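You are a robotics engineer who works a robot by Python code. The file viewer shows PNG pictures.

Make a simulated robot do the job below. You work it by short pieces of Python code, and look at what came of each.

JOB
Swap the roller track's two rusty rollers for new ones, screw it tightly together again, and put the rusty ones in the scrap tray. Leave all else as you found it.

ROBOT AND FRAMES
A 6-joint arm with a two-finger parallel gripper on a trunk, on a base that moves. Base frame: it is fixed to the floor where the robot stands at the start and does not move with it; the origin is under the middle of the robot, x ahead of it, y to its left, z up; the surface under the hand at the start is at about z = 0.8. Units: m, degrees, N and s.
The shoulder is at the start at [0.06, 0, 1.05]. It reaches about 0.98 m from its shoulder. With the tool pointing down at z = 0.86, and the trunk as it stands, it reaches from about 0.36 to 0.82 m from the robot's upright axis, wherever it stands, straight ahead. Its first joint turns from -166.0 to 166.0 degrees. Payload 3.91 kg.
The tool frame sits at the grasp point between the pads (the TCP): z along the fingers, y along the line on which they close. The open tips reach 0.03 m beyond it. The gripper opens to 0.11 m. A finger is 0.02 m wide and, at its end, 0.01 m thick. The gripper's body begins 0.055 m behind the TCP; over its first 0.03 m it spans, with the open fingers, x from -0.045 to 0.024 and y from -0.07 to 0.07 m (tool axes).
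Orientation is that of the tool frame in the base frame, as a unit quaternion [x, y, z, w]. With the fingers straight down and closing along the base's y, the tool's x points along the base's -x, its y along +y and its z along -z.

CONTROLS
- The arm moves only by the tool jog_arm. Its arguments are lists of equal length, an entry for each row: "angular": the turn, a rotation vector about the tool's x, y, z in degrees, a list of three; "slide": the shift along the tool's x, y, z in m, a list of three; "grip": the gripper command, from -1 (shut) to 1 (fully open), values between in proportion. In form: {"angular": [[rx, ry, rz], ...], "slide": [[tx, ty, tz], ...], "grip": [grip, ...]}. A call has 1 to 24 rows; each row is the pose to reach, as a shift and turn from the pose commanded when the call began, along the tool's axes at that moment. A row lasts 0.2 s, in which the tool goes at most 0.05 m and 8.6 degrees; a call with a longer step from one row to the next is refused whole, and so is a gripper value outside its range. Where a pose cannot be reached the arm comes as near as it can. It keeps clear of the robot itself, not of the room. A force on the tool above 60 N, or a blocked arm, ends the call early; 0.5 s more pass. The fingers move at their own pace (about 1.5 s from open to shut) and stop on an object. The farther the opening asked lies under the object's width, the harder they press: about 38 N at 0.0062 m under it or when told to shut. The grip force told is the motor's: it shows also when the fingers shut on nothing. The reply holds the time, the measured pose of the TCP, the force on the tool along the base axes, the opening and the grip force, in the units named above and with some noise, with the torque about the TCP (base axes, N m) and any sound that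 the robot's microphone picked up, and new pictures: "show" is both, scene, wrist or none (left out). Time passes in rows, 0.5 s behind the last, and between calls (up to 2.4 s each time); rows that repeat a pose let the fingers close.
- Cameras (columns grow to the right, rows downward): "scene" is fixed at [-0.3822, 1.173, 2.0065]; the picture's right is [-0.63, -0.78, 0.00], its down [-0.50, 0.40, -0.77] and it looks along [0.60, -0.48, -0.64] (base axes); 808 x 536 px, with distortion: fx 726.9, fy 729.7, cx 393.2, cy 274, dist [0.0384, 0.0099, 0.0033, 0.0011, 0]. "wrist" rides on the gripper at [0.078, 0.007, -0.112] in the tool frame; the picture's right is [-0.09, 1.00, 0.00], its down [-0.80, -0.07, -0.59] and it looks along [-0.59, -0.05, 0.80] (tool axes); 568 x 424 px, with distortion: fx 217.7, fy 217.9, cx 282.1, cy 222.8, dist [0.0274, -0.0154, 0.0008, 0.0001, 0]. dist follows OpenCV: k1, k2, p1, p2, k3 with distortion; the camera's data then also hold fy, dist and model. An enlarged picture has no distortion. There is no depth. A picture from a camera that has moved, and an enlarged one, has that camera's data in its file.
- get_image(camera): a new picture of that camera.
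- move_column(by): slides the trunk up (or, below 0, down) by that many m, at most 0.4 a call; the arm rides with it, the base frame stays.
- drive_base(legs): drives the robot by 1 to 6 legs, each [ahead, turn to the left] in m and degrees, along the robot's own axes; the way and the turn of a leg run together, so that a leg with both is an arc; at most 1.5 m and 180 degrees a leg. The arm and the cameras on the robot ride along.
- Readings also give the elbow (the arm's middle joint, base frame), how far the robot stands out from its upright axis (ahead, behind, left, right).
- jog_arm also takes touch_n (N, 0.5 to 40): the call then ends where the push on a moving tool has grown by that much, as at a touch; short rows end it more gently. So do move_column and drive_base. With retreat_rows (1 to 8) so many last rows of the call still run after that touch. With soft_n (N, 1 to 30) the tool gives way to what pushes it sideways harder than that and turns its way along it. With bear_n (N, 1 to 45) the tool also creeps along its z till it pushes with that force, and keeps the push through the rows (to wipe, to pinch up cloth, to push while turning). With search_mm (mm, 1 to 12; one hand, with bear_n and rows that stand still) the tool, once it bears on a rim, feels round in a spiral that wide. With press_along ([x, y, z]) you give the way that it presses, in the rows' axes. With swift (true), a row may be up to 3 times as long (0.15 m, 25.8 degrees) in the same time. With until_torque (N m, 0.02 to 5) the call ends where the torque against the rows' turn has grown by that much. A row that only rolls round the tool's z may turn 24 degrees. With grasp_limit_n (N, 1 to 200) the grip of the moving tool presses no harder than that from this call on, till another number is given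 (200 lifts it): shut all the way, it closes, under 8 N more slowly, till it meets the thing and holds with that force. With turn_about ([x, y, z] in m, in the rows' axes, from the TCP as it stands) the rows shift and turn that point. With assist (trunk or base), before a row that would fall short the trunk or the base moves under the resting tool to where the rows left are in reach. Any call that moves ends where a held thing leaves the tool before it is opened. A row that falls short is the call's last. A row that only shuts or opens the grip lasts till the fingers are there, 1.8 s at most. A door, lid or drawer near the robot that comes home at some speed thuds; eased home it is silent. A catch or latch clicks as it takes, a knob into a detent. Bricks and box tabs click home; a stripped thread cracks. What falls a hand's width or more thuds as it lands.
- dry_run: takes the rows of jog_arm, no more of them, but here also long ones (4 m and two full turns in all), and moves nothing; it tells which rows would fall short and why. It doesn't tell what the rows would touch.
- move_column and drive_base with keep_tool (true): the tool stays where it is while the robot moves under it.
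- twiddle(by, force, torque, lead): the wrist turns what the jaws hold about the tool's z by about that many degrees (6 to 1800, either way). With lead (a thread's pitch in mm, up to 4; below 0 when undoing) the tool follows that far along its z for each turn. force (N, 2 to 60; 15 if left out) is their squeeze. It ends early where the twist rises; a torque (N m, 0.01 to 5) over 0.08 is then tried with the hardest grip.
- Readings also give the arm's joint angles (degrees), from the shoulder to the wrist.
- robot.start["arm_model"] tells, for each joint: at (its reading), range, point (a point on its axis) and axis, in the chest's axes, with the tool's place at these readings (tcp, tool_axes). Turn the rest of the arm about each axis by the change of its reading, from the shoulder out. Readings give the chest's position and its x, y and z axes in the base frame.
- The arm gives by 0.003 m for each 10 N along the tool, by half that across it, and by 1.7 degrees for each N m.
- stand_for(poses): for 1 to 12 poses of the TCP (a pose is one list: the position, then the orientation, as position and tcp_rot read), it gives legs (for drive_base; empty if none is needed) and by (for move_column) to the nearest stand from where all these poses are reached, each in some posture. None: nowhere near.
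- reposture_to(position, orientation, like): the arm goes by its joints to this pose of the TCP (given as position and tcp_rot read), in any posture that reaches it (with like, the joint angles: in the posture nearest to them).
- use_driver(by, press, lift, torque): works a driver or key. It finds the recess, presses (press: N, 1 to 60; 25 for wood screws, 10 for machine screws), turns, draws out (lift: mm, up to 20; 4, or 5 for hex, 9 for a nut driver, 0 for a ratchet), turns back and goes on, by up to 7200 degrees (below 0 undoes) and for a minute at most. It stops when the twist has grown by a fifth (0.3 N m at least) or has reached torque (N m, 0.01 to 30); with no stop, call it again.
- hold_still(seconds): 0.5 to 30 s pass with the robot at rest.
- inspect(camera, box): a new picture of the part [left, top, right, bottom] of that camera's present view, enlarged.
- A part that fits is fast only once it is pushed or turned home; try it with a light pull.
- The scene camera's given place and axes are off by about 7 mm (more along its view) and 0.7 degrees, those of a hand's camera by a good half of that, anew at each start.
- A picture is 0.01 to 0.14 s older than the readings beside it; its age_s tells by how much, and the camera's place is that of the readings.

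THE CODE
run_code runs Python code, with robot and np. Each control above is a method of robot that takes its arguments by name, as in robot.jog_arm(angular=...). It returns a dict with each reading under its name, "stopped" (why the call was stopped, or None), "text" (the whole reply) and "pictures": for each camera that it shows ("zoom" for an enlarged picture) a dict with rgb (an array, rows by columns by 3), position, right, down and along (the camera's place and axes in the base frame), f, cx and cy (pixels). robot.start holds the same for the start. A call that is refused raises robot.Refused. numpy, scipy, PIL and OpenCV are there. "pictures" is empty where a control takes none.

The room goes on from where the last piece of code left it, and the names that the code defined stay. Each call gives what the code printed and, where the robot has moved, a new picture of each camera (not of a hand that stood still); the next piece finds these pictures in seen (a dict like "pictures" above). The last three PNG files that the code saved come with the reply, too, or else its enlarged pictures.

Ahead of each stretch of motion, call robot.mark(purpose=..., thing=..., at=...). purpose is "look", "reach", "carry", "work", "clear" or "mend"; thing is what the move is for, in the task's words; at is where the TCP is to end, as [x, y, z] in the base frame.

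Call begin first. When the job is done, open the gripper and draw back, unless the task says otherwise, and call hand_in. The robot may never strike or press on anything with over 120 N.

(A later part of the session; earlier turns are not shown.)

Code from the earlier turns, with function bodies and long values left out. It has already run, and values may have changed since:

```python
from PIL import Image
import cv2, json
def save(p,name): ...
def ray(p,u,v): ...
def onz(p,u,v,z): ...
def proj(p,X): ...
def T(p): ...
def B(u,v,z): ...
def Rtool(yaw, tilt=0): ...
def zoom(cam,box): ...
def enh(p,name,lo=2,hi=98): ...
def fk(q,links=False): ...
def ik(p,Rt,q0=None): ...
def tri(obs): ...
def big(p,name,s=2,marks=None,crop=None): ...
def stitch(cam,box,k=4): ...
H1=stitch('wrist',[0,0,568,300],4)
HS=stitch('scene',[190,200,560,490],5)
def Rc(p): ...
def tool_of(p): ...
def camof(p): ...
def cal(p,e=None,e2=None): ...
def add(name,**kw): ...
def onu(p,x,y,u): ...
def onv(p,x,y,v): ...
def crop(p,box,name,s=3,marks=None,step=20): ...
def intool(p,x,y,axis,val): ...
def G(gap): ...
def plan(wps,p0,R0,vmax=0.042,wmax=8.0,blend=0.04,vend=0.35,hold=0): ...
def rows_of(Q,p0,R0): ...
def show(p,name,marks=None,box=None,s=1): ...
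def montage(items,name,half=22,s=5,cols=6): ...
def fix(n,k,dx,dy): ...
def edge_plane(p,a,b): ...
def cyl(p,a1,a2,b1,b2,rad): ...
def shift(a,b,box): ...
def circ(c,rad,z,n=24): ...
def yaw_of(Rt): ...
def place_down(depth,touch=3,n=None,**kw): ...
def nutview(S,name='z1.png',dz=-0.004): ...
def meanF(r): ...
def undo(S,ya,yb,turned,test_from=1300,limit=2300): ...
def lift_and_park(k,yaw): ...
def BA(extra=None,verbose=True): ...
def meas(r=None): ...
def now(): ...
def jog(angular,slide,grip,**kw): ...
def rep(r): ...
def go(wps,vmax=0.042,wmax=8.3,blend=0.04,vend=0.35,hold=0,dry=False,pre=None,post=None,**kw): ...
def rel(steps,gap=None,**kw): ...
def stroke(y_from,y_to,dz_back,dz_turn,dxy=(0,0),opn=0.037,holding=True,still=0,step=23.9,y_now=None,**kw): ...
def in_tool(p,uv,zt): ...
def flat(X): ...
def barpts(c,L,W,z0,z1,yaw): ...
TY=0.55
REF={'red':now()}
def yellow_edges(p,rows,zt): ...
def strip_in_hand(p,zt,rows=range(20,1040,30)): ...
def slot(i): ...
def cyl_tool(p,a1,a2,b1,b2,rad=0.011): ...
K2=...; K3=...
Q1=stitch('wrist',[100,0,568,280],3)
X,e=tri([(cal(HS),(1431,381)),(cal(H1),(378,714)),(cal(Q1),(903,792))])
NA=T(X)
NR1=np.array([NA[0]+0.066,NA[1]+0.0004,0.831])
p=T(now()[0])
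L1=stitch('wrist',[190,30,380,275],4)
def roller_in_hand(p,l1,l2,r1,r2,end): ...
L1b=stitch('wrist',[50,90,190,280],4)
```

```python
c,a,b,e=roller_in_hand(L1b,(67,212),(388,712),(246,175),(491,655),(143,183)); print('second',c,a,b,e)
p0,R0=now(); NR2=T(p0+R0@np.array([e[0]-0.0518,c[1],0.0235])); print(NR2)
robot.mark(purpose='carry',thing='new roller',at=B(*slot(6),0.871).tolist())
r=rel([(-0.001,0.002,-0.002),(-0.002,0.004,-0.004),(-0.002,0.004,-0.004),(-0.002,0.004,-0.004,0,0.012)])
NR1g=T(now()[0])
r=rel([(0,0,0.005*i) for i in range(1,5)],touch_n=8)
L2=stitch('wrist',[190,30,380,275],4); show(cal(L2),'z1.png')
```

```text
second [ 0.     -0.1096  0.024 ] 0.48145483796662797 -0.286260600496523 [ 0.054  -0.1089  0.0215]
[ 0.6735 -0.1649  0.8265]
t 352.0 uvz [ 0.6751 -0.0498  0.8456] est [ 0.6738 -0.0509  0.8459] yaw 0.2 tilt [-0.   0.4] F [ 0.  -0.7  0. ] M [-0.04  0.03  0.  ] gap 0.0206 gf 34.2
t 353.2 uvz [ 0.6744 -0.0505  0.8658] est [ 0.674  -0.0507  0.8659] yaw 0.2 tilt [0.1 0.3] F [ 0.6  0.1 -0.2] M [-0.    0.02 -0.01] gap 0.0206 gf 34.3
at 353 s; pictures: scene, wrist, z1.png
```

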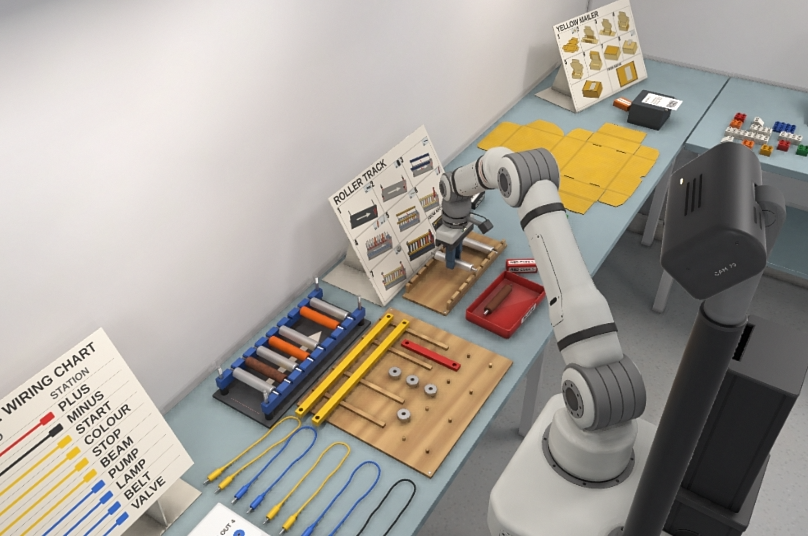

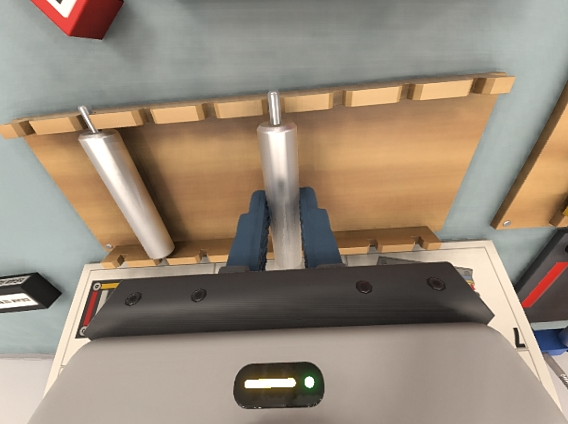

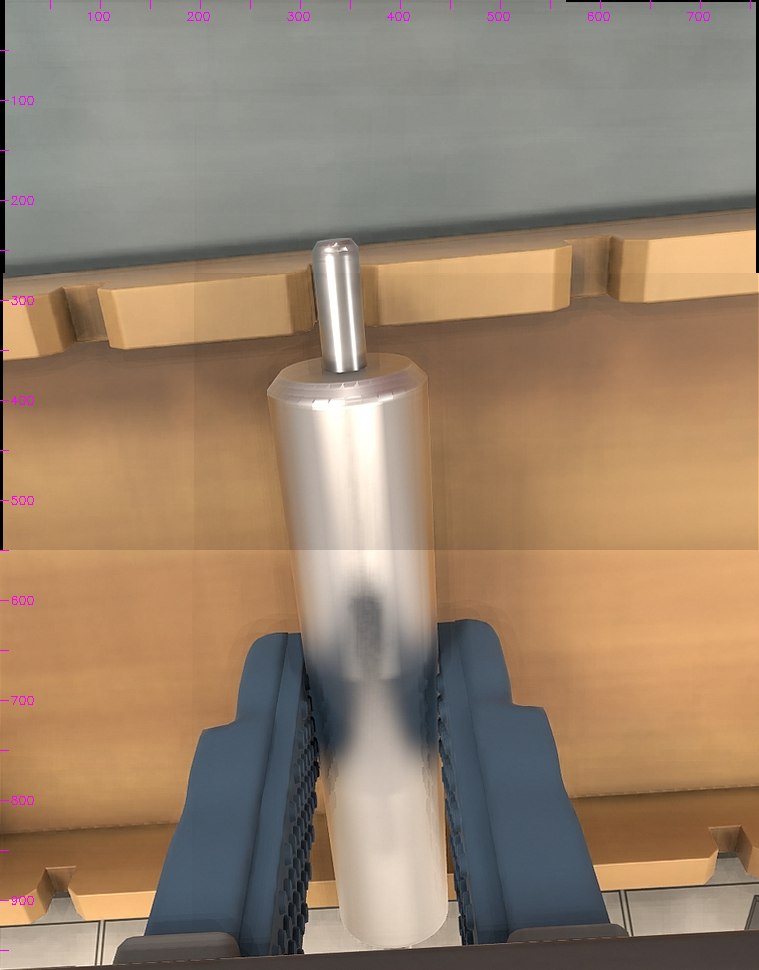

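```python
print(roller_in_hand(L2,(267,395),(342,912),(428,378),(448,903),(344,372)))
p=T(now()[0]); q=T(REF['r6'][0])
robot.mark(purpose='carry',thing='new roller',at=B(q[0],q[1],0.871).tolist())
r=go([(p[0]-0.005,p[1]+0.01,0.945,0.3,0.012),(0.70,0.20,0.955,0.4,0.012),(q[0],q[1],0.95,0.45,0.012),(q[0],q[1],0.8955,0.45,0.012)],blend=[0.05,0.08,0.035],vend=0.25,hold=1)
L3=stitch('wrist',[190,30,380,275],4)
Image.fromarray(np.hstack([crop(L3,[0,0,750,960],None,1,step=50),crop(K3,[0,0,750,960],None,1,step=50)])).save('z1.png')
def tshift(a,b,box,m=40):
    """pixel shift of the patch of a as found in b"""
    l,t,rr,bb=box; A=cv2.cvtColor(a['rgb'],cv2.COLOR_RGB2GRAY); Bq=cv2.cvtColor(b['rgb'],cv2.COLOR_RGB2GRAY)
    l0,t0=max(l-m,0),max(t-m,0); res=cv2.matchTemplate(Bq[t0:bb+m,l0:rr+m],A[t:bb,l:rr],cv2.TM_CCOEFF_NORMED); _,mx,_,(x,y)=cv2.minMaxLoc(res)
    return (x+l0-l,y+t0-t,round(mx,2))
print(tshift(K3,L3,(130,190,300,345)),tshift(K3,L3,(380,170,580,315)),tshift(K3,L3,(190,850,240,930)),tshift(K3,L3,(610,800,690,910)))
```

```text
(array([0.    , 0.0001, 0.0192]), np.float64(-0.017473338585300032), np.float64(-1.3202535111894362), array([ 0.0522, -0.0002,  0.0167]))
t 356.7 uvz [0.8222 0.3431 0.8972] est [0.823  0.3429 0.8966] yaw 0.6 tilt [-0.  -0.1] F [ 0.6 -0.2 -0.7] M [ 0.02  0.   -0.01] gap 0.0206 gf 34.0
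(1, 8, 0.84) (-6, 11, 0.92) (0, 0, 0.93) (-4, 0, 0.99)
at 357 s; pictures: scene, wrist, z1.png
```

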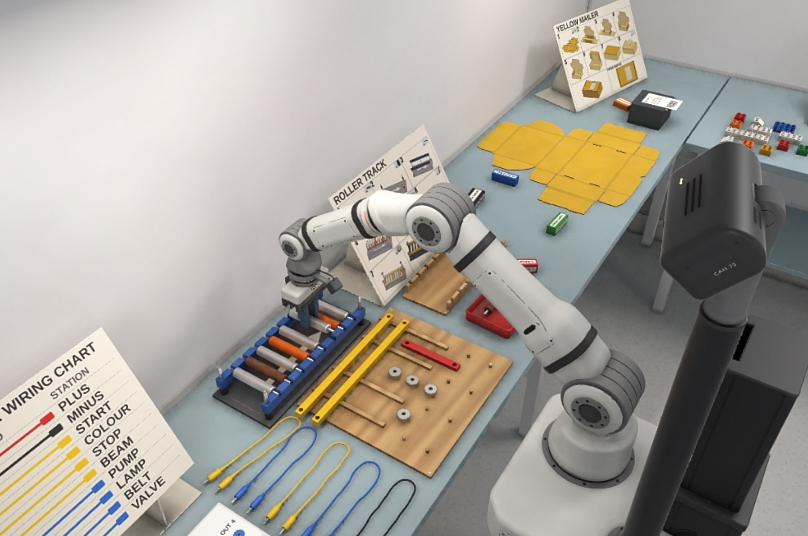

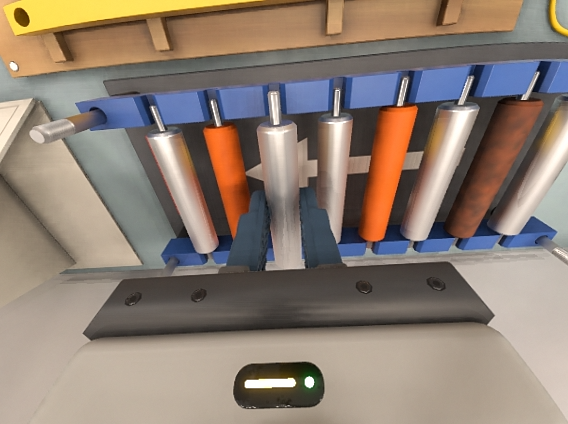

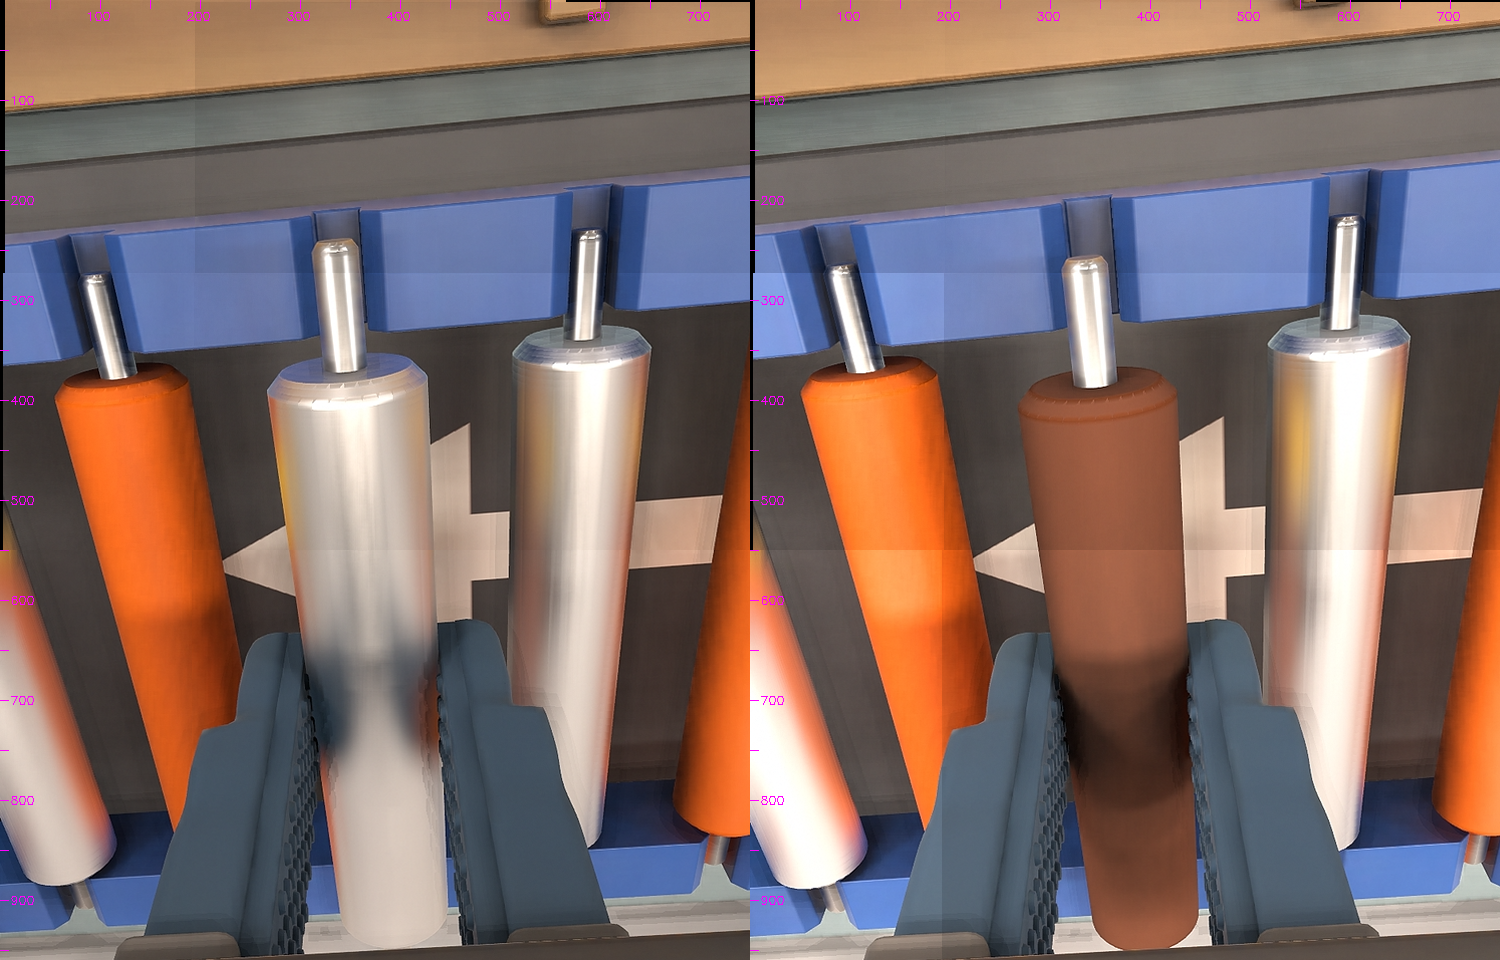

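```python
r=rel([(0.0013,-0.0004,-0.004)]+[(0.0013,-0.0004,-z) for z in (0.009,0.014,0.018,0.021,0.0235,0.0255,0.027,0.0285,0.030)],touch_n=4)
L4=stitch('wrist',[190,30,380,275],4)
Image.fromarray(np.hstack([crop(L4,[0,0,750,960],None,1,step=50),crop(K2,[0,0,750,960],None,1,step=50)])).save('z1.png')
```

```text
t 359.4 uvz [0.8249 0.3429 0.8695] est [0.8249 0.3429 0.8695] yaw 0.6 tilt [0.  0.1] F [0.1 0.1 2.8] M [ 0.    0.18 -0.01] gap 0.0206 gf 34.0 STOP stopped in row 10: the force on the tool changed by as much as was ask
at 359 s; pictures: scene, wrist, z1.png
```

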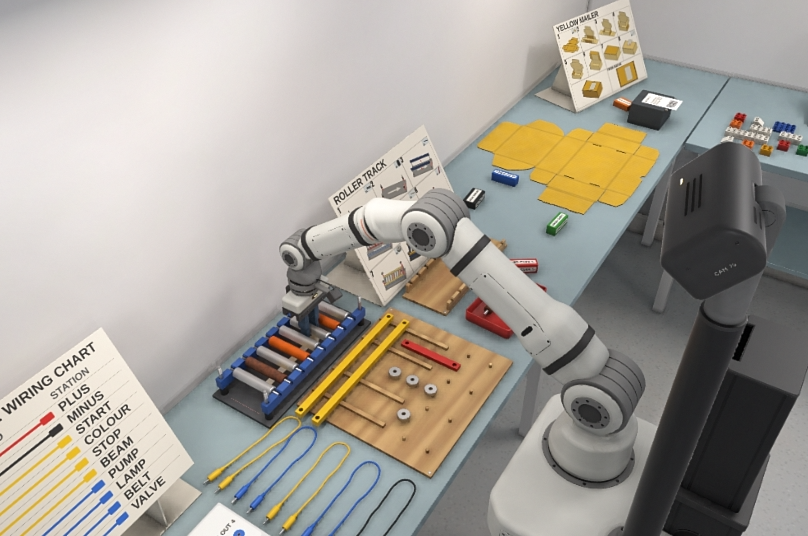

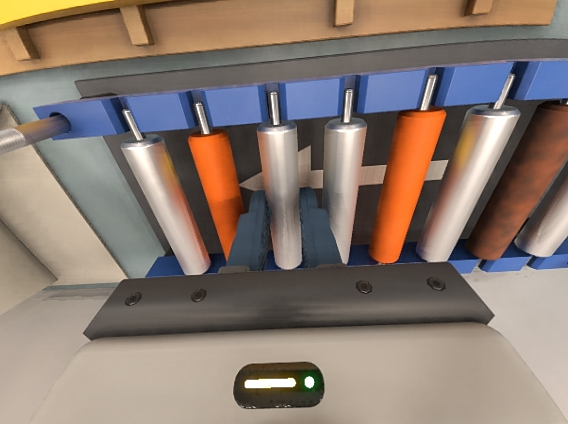

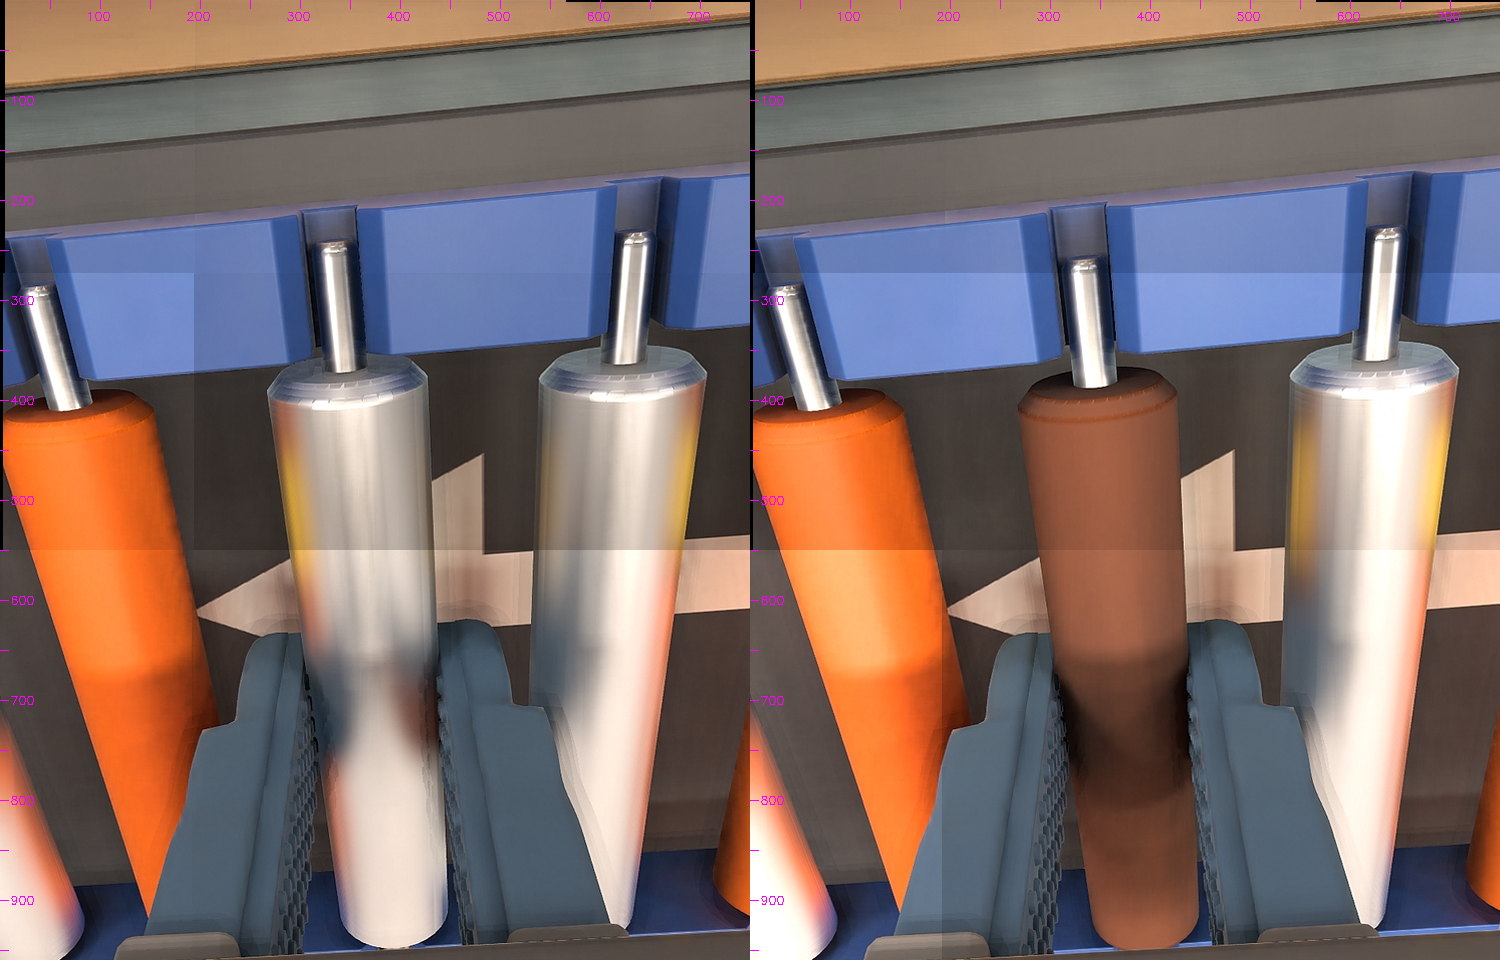

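```python
p=T(now()[0]); q2=np.array([0.8228,0.4947])
robot.mark(purpose='reach',thing='rusty roller',at=B(*q2,0.871).tolist())
r=go([(p[0],p[1],0.915,TY,0.028),(*q2,0.915,TY,0.028),(*q2,0.896,TY,0.028)],pre=0.028,blend=[0.018,0.015],vend=0.3,hold=1,vmax=0.03)
K4=stitch('wrist',[190,30,380,275],4); show(cal(K4),'z1.png')
```

```text
t 362.2 uvz [0.8217 0.4953 0.895 ] est [0.8221 0.4951 0.8954] yaw 0.6 tilt [-0.  -0.1] F [-0.6 -0.4  1. ] M [ 0.02 -0.02  0.03] gap 0.0275 gf 0.0
at 362 s; pictures: scene, wrist, z1.png
```

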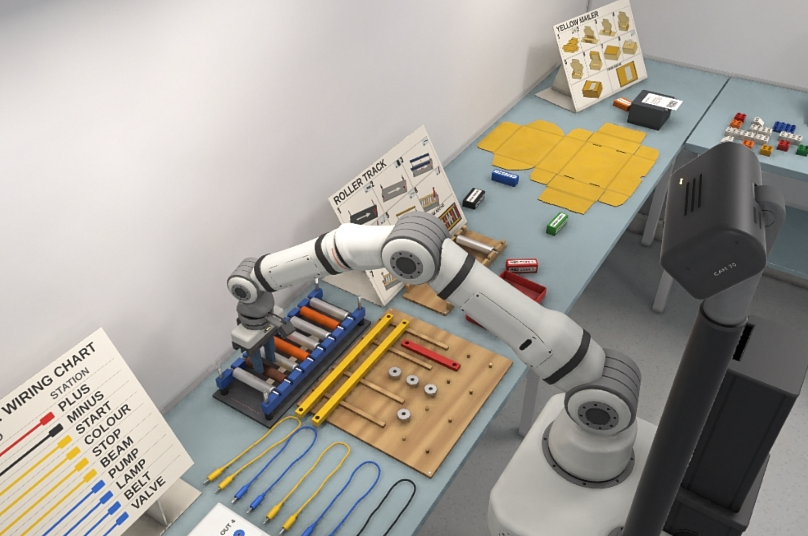

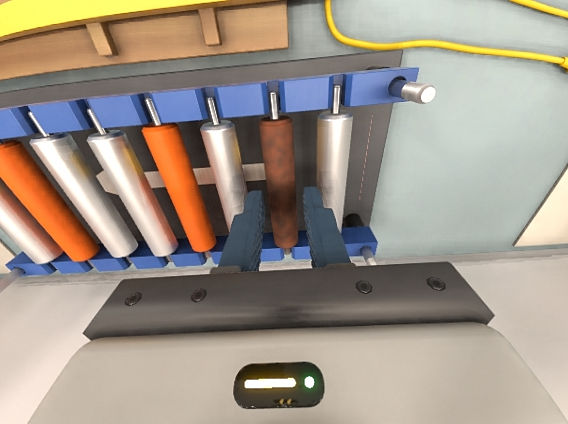

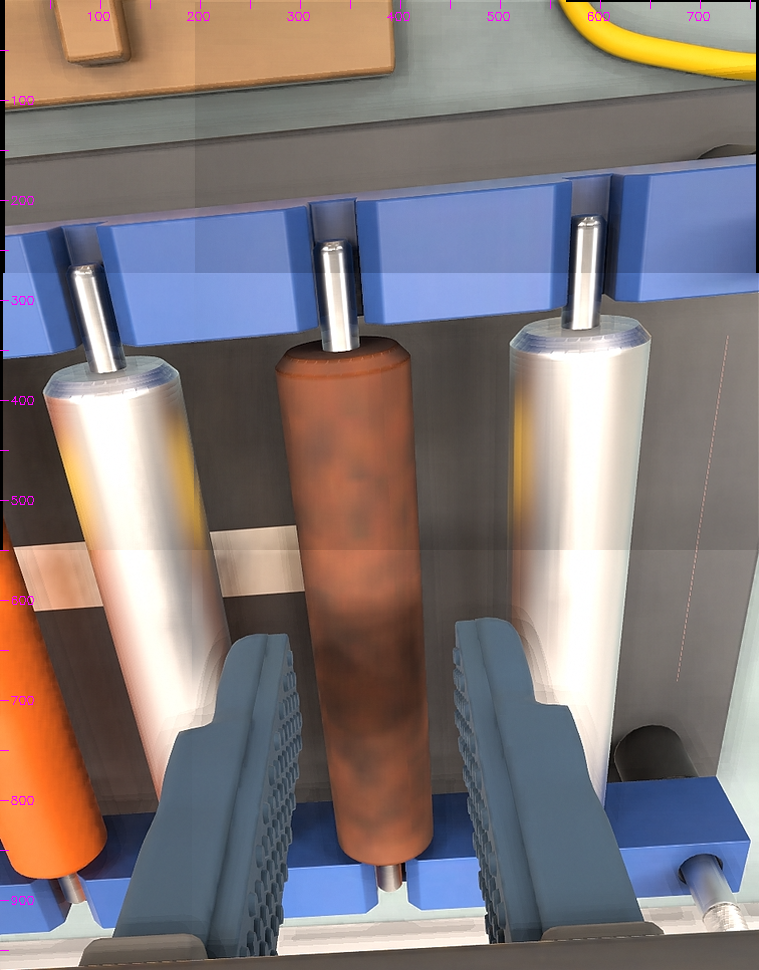

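```python
print(roller_in_hand(K4,(276,377),(338,838),(411,365),(433,835),(342,351)))
p=T(now()[0])
robot.mark(purpose='reach',thing='rusty roller',at=B(p[0],p[1]-0.001,0.871).tolist())
r=go([(p[0],p[1]-0.001,0.889,TY,0.028),(p[0],p[1]-0.001,0.8708,TY,0.028)],vmax=0.006,blend=0.003,touch_n=5,vend=0.5)
if not r['stopped']:
    robot.mark(purpose='carry',thing='rusty roller',at=B(0.484,-0.012,0.835).tolist())
    r=rel([(0,0,0)],gap=0.012); REF['r2']=now(); K5=stitch('wrist',[190,30,380,275],4)
    r=rel([(0,0,0.005*i) for i in range(1,6)],touch_n=8); K6=stitch('wrist',[190,30,380,275],4)
    Image.fromarray(np.hstack([crop(K5,[0,0,750,960],None,1,step=50),crop(K6,[0,0,750,960],None,1,step=50)])).save('z1.png')
tz=zoom('scene',[460,265,550,345]); big(cal(tz),'z2.png',1,[B(0.484,-0.012+s,0.815) for s in (-.066,0,.066)]+[B(0.5265,-0.015+s,0.8155) for s in (-.05,0,.05)])
```

```text
(array([ 0.    , -0.0015,  0.0446]), np.float64(0.1163268563184513), np.float64(-0.9161110310291015), array([ 0.0501, -0.0013,  0.0421]))
t 363.9 uvz [0.8229 0.4936 0.871 ] est [0.8224 0.4939 0.8709] yaw 0.5 tilt [ 0.  -0.1] F [-0.1  0.1 -0.1] M [-0.01 -0.02  0.01] gap 0.0275 gf 0.0
t 364.6 uvz [0.8231 0.4938 0.8707] est [0.8226 0.4939 0.8708] yaw 0.5 tilt [ 0.1 -0.1] F [-0.1  0.2 -0.3] M [ 0.01  0.02 -0.02] gap 0.0204 gf 34.4
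t 366.2 uvz [0.8211 0.4962 0.8967] est [0.8221 0.4947 0.8961] yaw 0.6 tilt [ 0.  -0.1] F [ 0.2 -0.7 -0.5] M [ 0.03  0.01 -0.01] gap 0.0204 gf 34.5
at 366 s; pictures: scene, wrist, z1.png, z2.png
```

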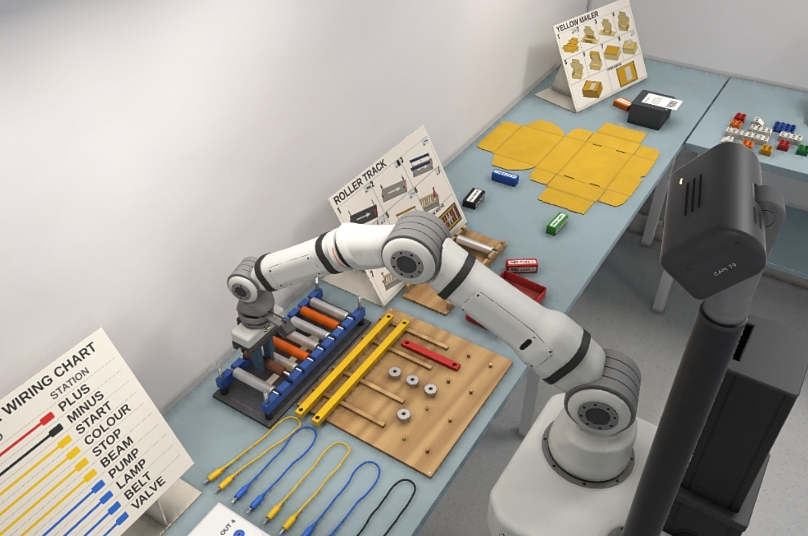

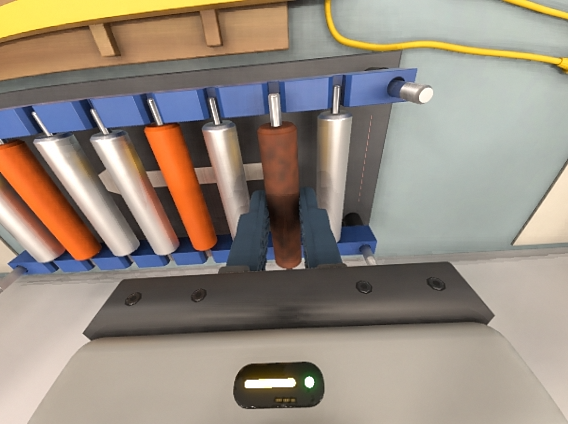

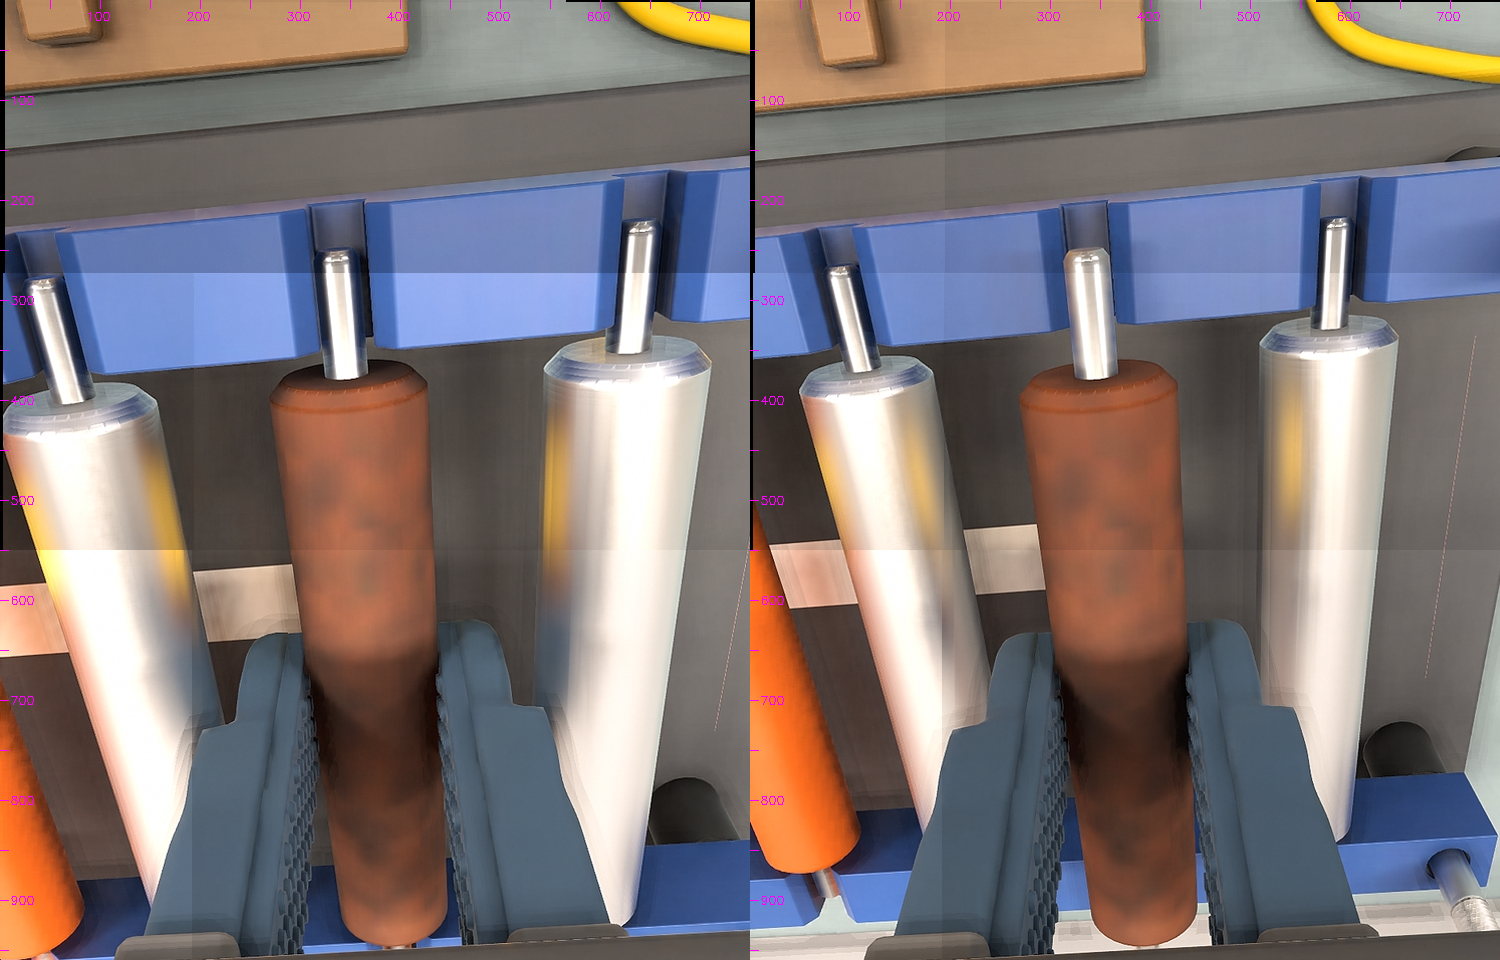

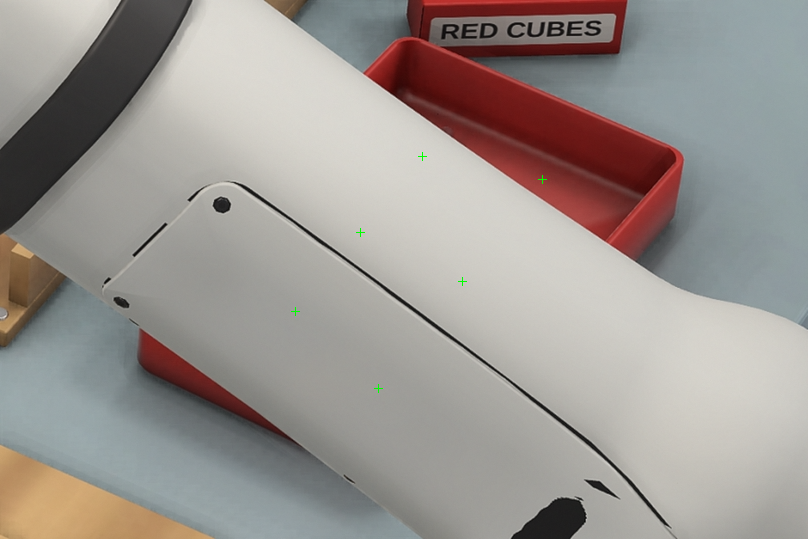

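```python
p=T(now()[0])
robot.mark(purpose='carry',thing='rusty roller',at=B(0.482,-0.012,0.835).tolist())
r=go([(p[0]-0.004,p[1]-0.004,0.965,0,0.012),(0.482,-0.012,0.93,-92.8,0.012),(0.482,-0.012,0.868,-92.8,0.012)],blend=[0.04,0.05],vmax=0.046)
Q2=stitch('wrist',[100,0,468,280],2); show(cal(Q2),'z1.png',[B(0.482+d,-0.012+s,0.815) for s in (-.066,0,.066) for d in(-.027,.027)])
```

```text
t 370.0 uvz [ 0.4846 -0.0147  0.8707] est [ 0.4837 -0.0137  0.8698] yaw -92.6 tilt [0.3 0.1] F [ 0.6  0.3 -1. ] M [-0.01  0.    0.  ] gap 0.0204 gf 34.0
at 370 s; pictures: scene, wrist, z1.png
```

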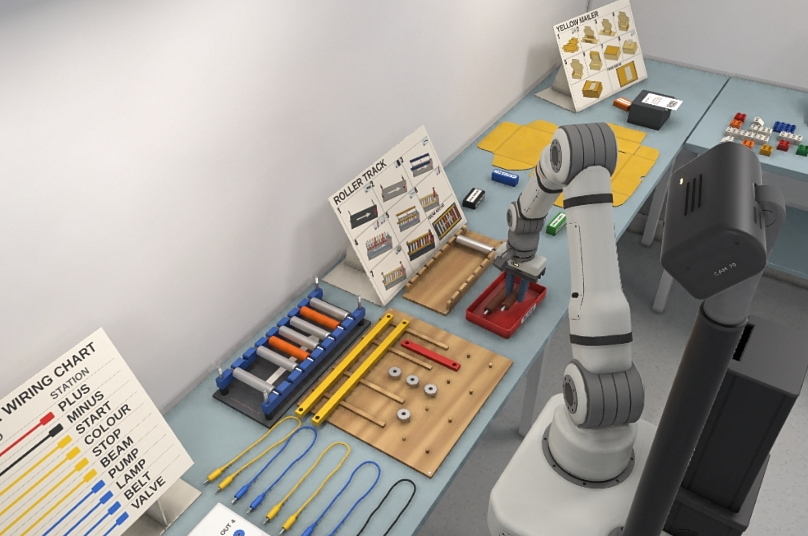

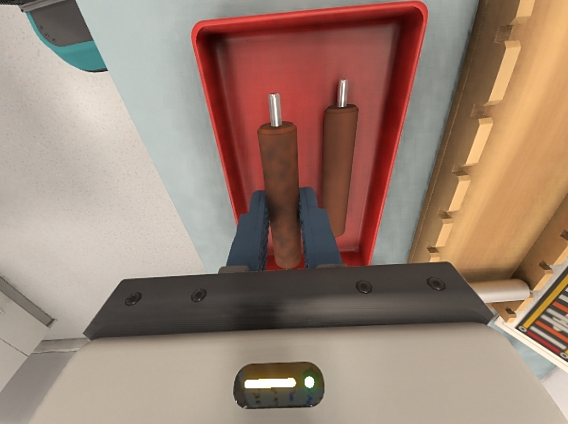

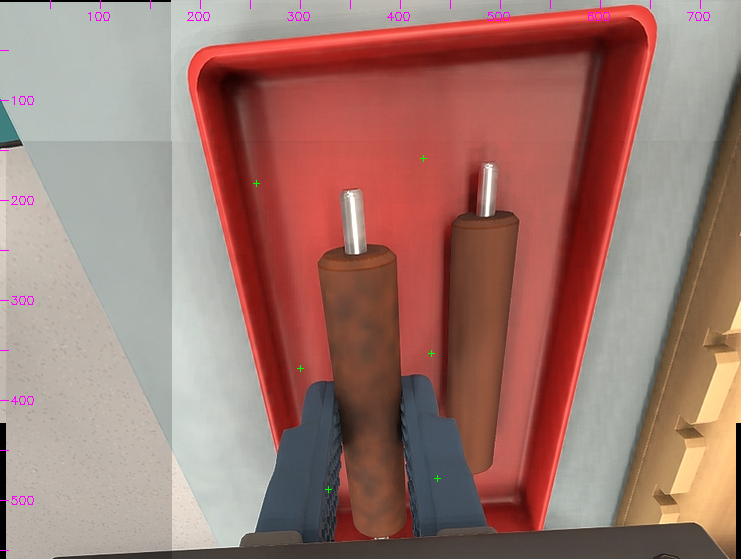

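```python
r=rel([(-0.0005,0,-z) for z in (0.008,0.016,0.022,0.026,0.029,0.031,0.033,0.035,0.037,0.039)],touch_n=3)
p=T(now()[0]); n2=np.array([0.674,-0.1649,0.8462])
robot.mark(purpose='reach',thing='new roller',at=B(*n2).tolist())
r=go([(p[0],p[1],0.905,-88,0.029),(n2[0],n2[1],0.915,0.3,0.036),(*n2,0.3,0.036)],pre=0.029,blend=[0.03,0.03],vend=0.25,hold=1)
L5=stitch('wrist',[190,30,380,275],4); show(cal(L5),'z1.png')
```

```text
t 372.5 uvz [ 0.4812 -0.0134  0.8372] est [ 0.4812 -0.0134  0.8372] yaw -92.6 tilt [0.4 0.1] F [ 0.4 -0.1 -0.9] M [-0.01 -0.01 -0.04] gap 0.0204 gf 34.4 STOP stopped in row 9: the force on the tool changed by as much as was aske
t 376.5 uvz [ 0.6748 -0.1641  0.8446] est [ 0.6745 -0.1644  0.8451] yaw 0.2 tilt [0.  0.2] F [0.6 0.2 0.4] M [-0.01 -0.02  0.01] gap 0.0355 gf 0.2
at 376 s; pictures: scene, wrist, z1.png
```

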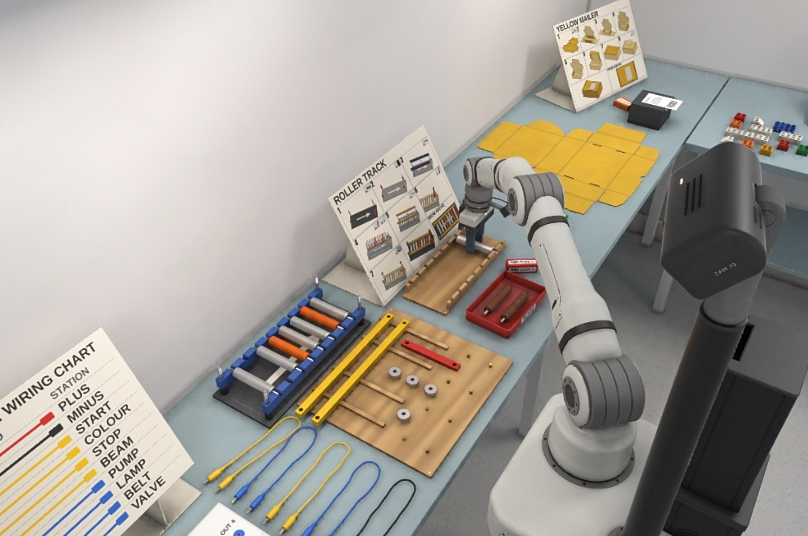

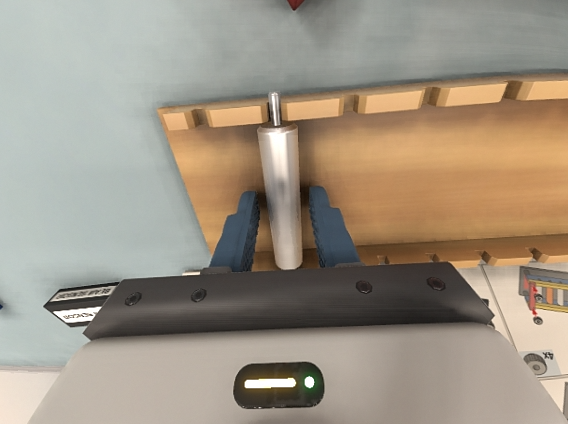

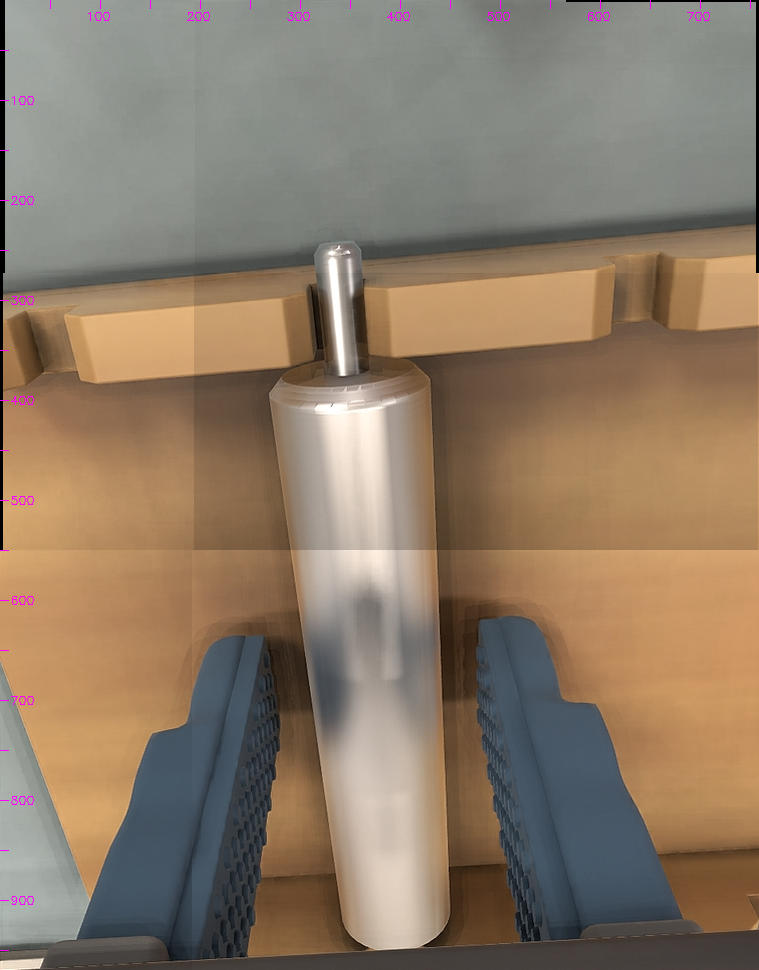

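```python
q=T(REF['r2'][0])
robot.mark(purpose='carry',thing='new roller',at=B(q[0],q[1],0.871).tolist())
r=rel([(0,0,0)],gap=0.012)
p=T(now()[0])
r=go([(p[0],p[1],0.95,0.3,0.012),(0.70,0.22,0.96,0.4,0.012),(q[0],q[1],0.95,0.5,0.012),(q[0],q[1],0.8955,0.5,0.012)],blend=[0.05,0.08,0.035],vend=0.25,vmax=0.046,hold=1)
L6=stitch('wrist',[190,30,380,275],4)
Image.fromarray(np.hstack([crop(L6,[0,0,750,960],None,1,step=50),crop(K6,[0,0,750,960],None,1,step=50)])).save('z1.png')
print(tshift(K6,L6,(130,190,300,345)),tshift(K6,L6,(380,170,580,315)),tshift(K6,L6,(40,850,110,930)),tshift(K6,L6,(620,760,750,930)))
```

```text
t 377.2 uvz [ 0.6742 -0.1662  0.8447] est [ 0.6744 -0.1649  0.845 ] yaw 0.2 tilt [-0.1  0. ] F [ 0.2  0.2 -0. ] M [-0.01  0.03  0.02] gap 0.0205 gf 34.6
t 381.9 uvz [0.8207 0.4953 0.8941] est [0.8214 0.4948 0.8946] yaw 0.6 tilt [ 0. -0.] F [-0.7 -0.7 -1.2] M [0.02 0.02 0.  ] gap 0.0205 gf 33.7
(-4, 2, 0.77) (3, 1, 0.95) (-6, 9, 0.99) (1, 6, 0.9)
at 382 s; pictures: scene, wrist, z1.png
```

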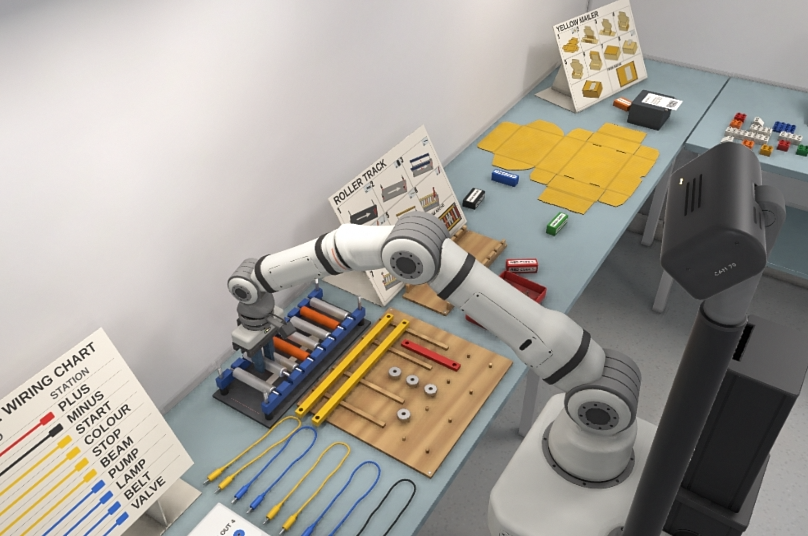

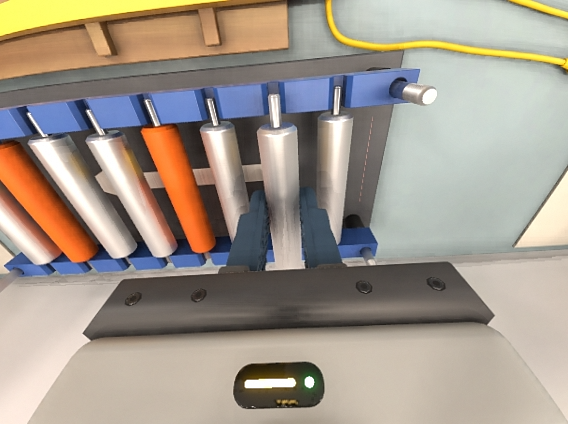

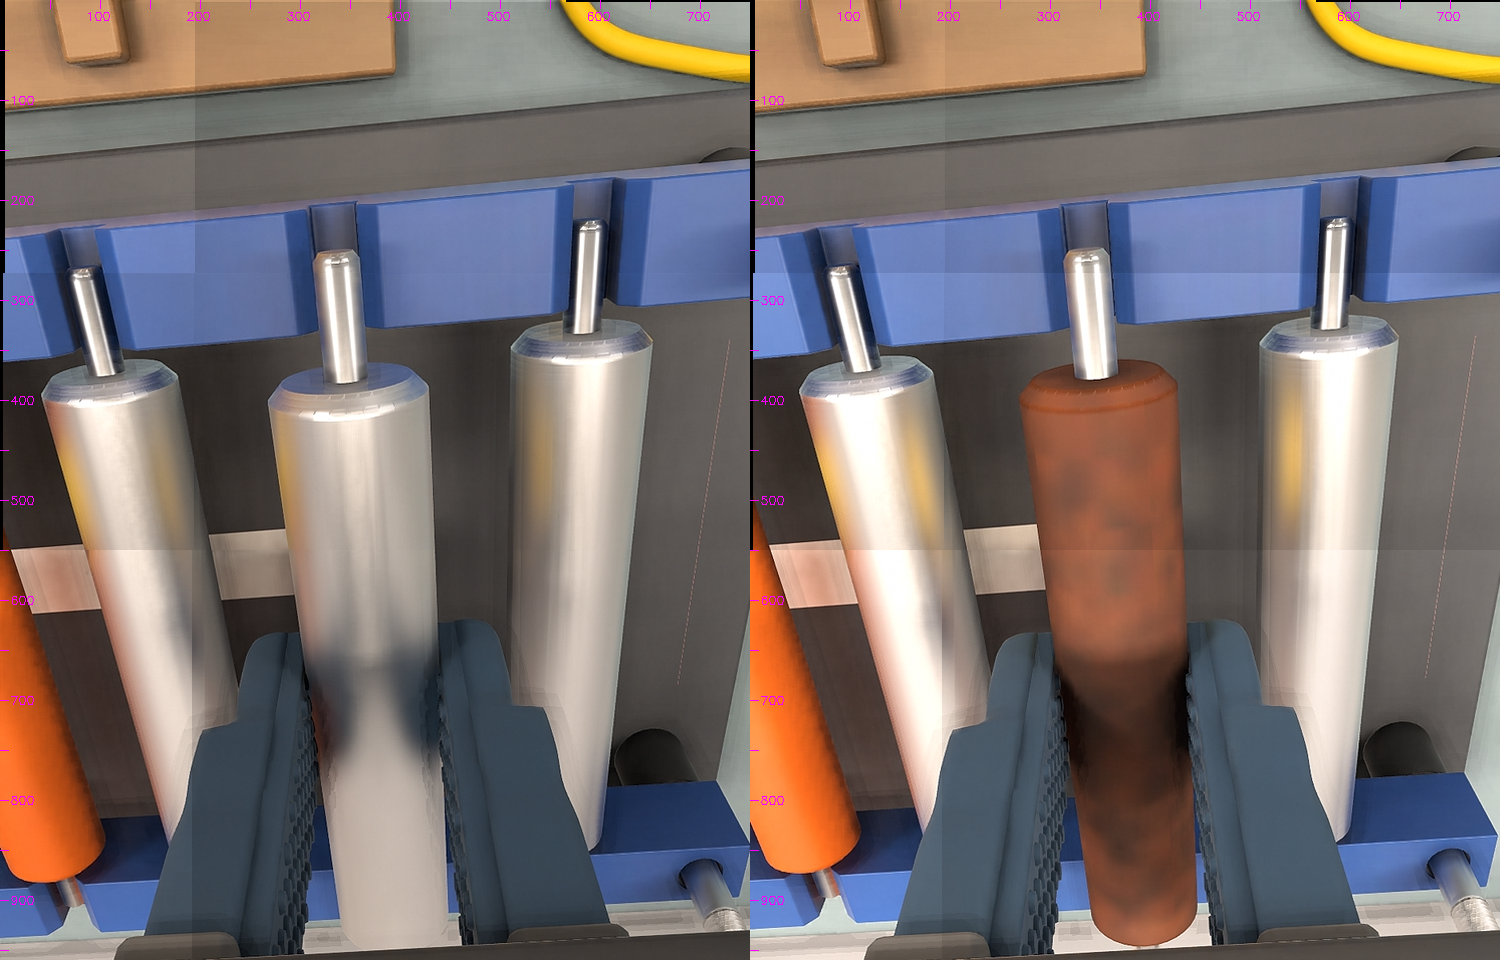

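```python
r=rel([(0.0002,-0.0003,-z) for z in (0.004,0.009,0.013,0.017,0.020,0.022,0.0235,0.025,0.0265,0.028)],touch_n=4)
L7=stitch('wrist',[190,30,380,275],4)
Image.fromarray(np.hstack([crop(L7,[0,0,750,960],None,1,step=50),crop(K5,[0,0,750,960],None,1,step=50)])).save('z1.png')
SP=stitch('scene',[290,300,470,445],6); show(SP,'z2.png')
```

```text
t 384.1 uvz [0.8236 0.4947 0.8682] est [0.8223 0.4945 0.8672] yaw 0.7 tilt [-0. -0.] F [ 0.1 -0.4 -0.1] M [0.   0.07 0.01] gap 0.0205 gf 34.2
at 384 s; pictures: scene, wrist, z1.png, z2.png
```

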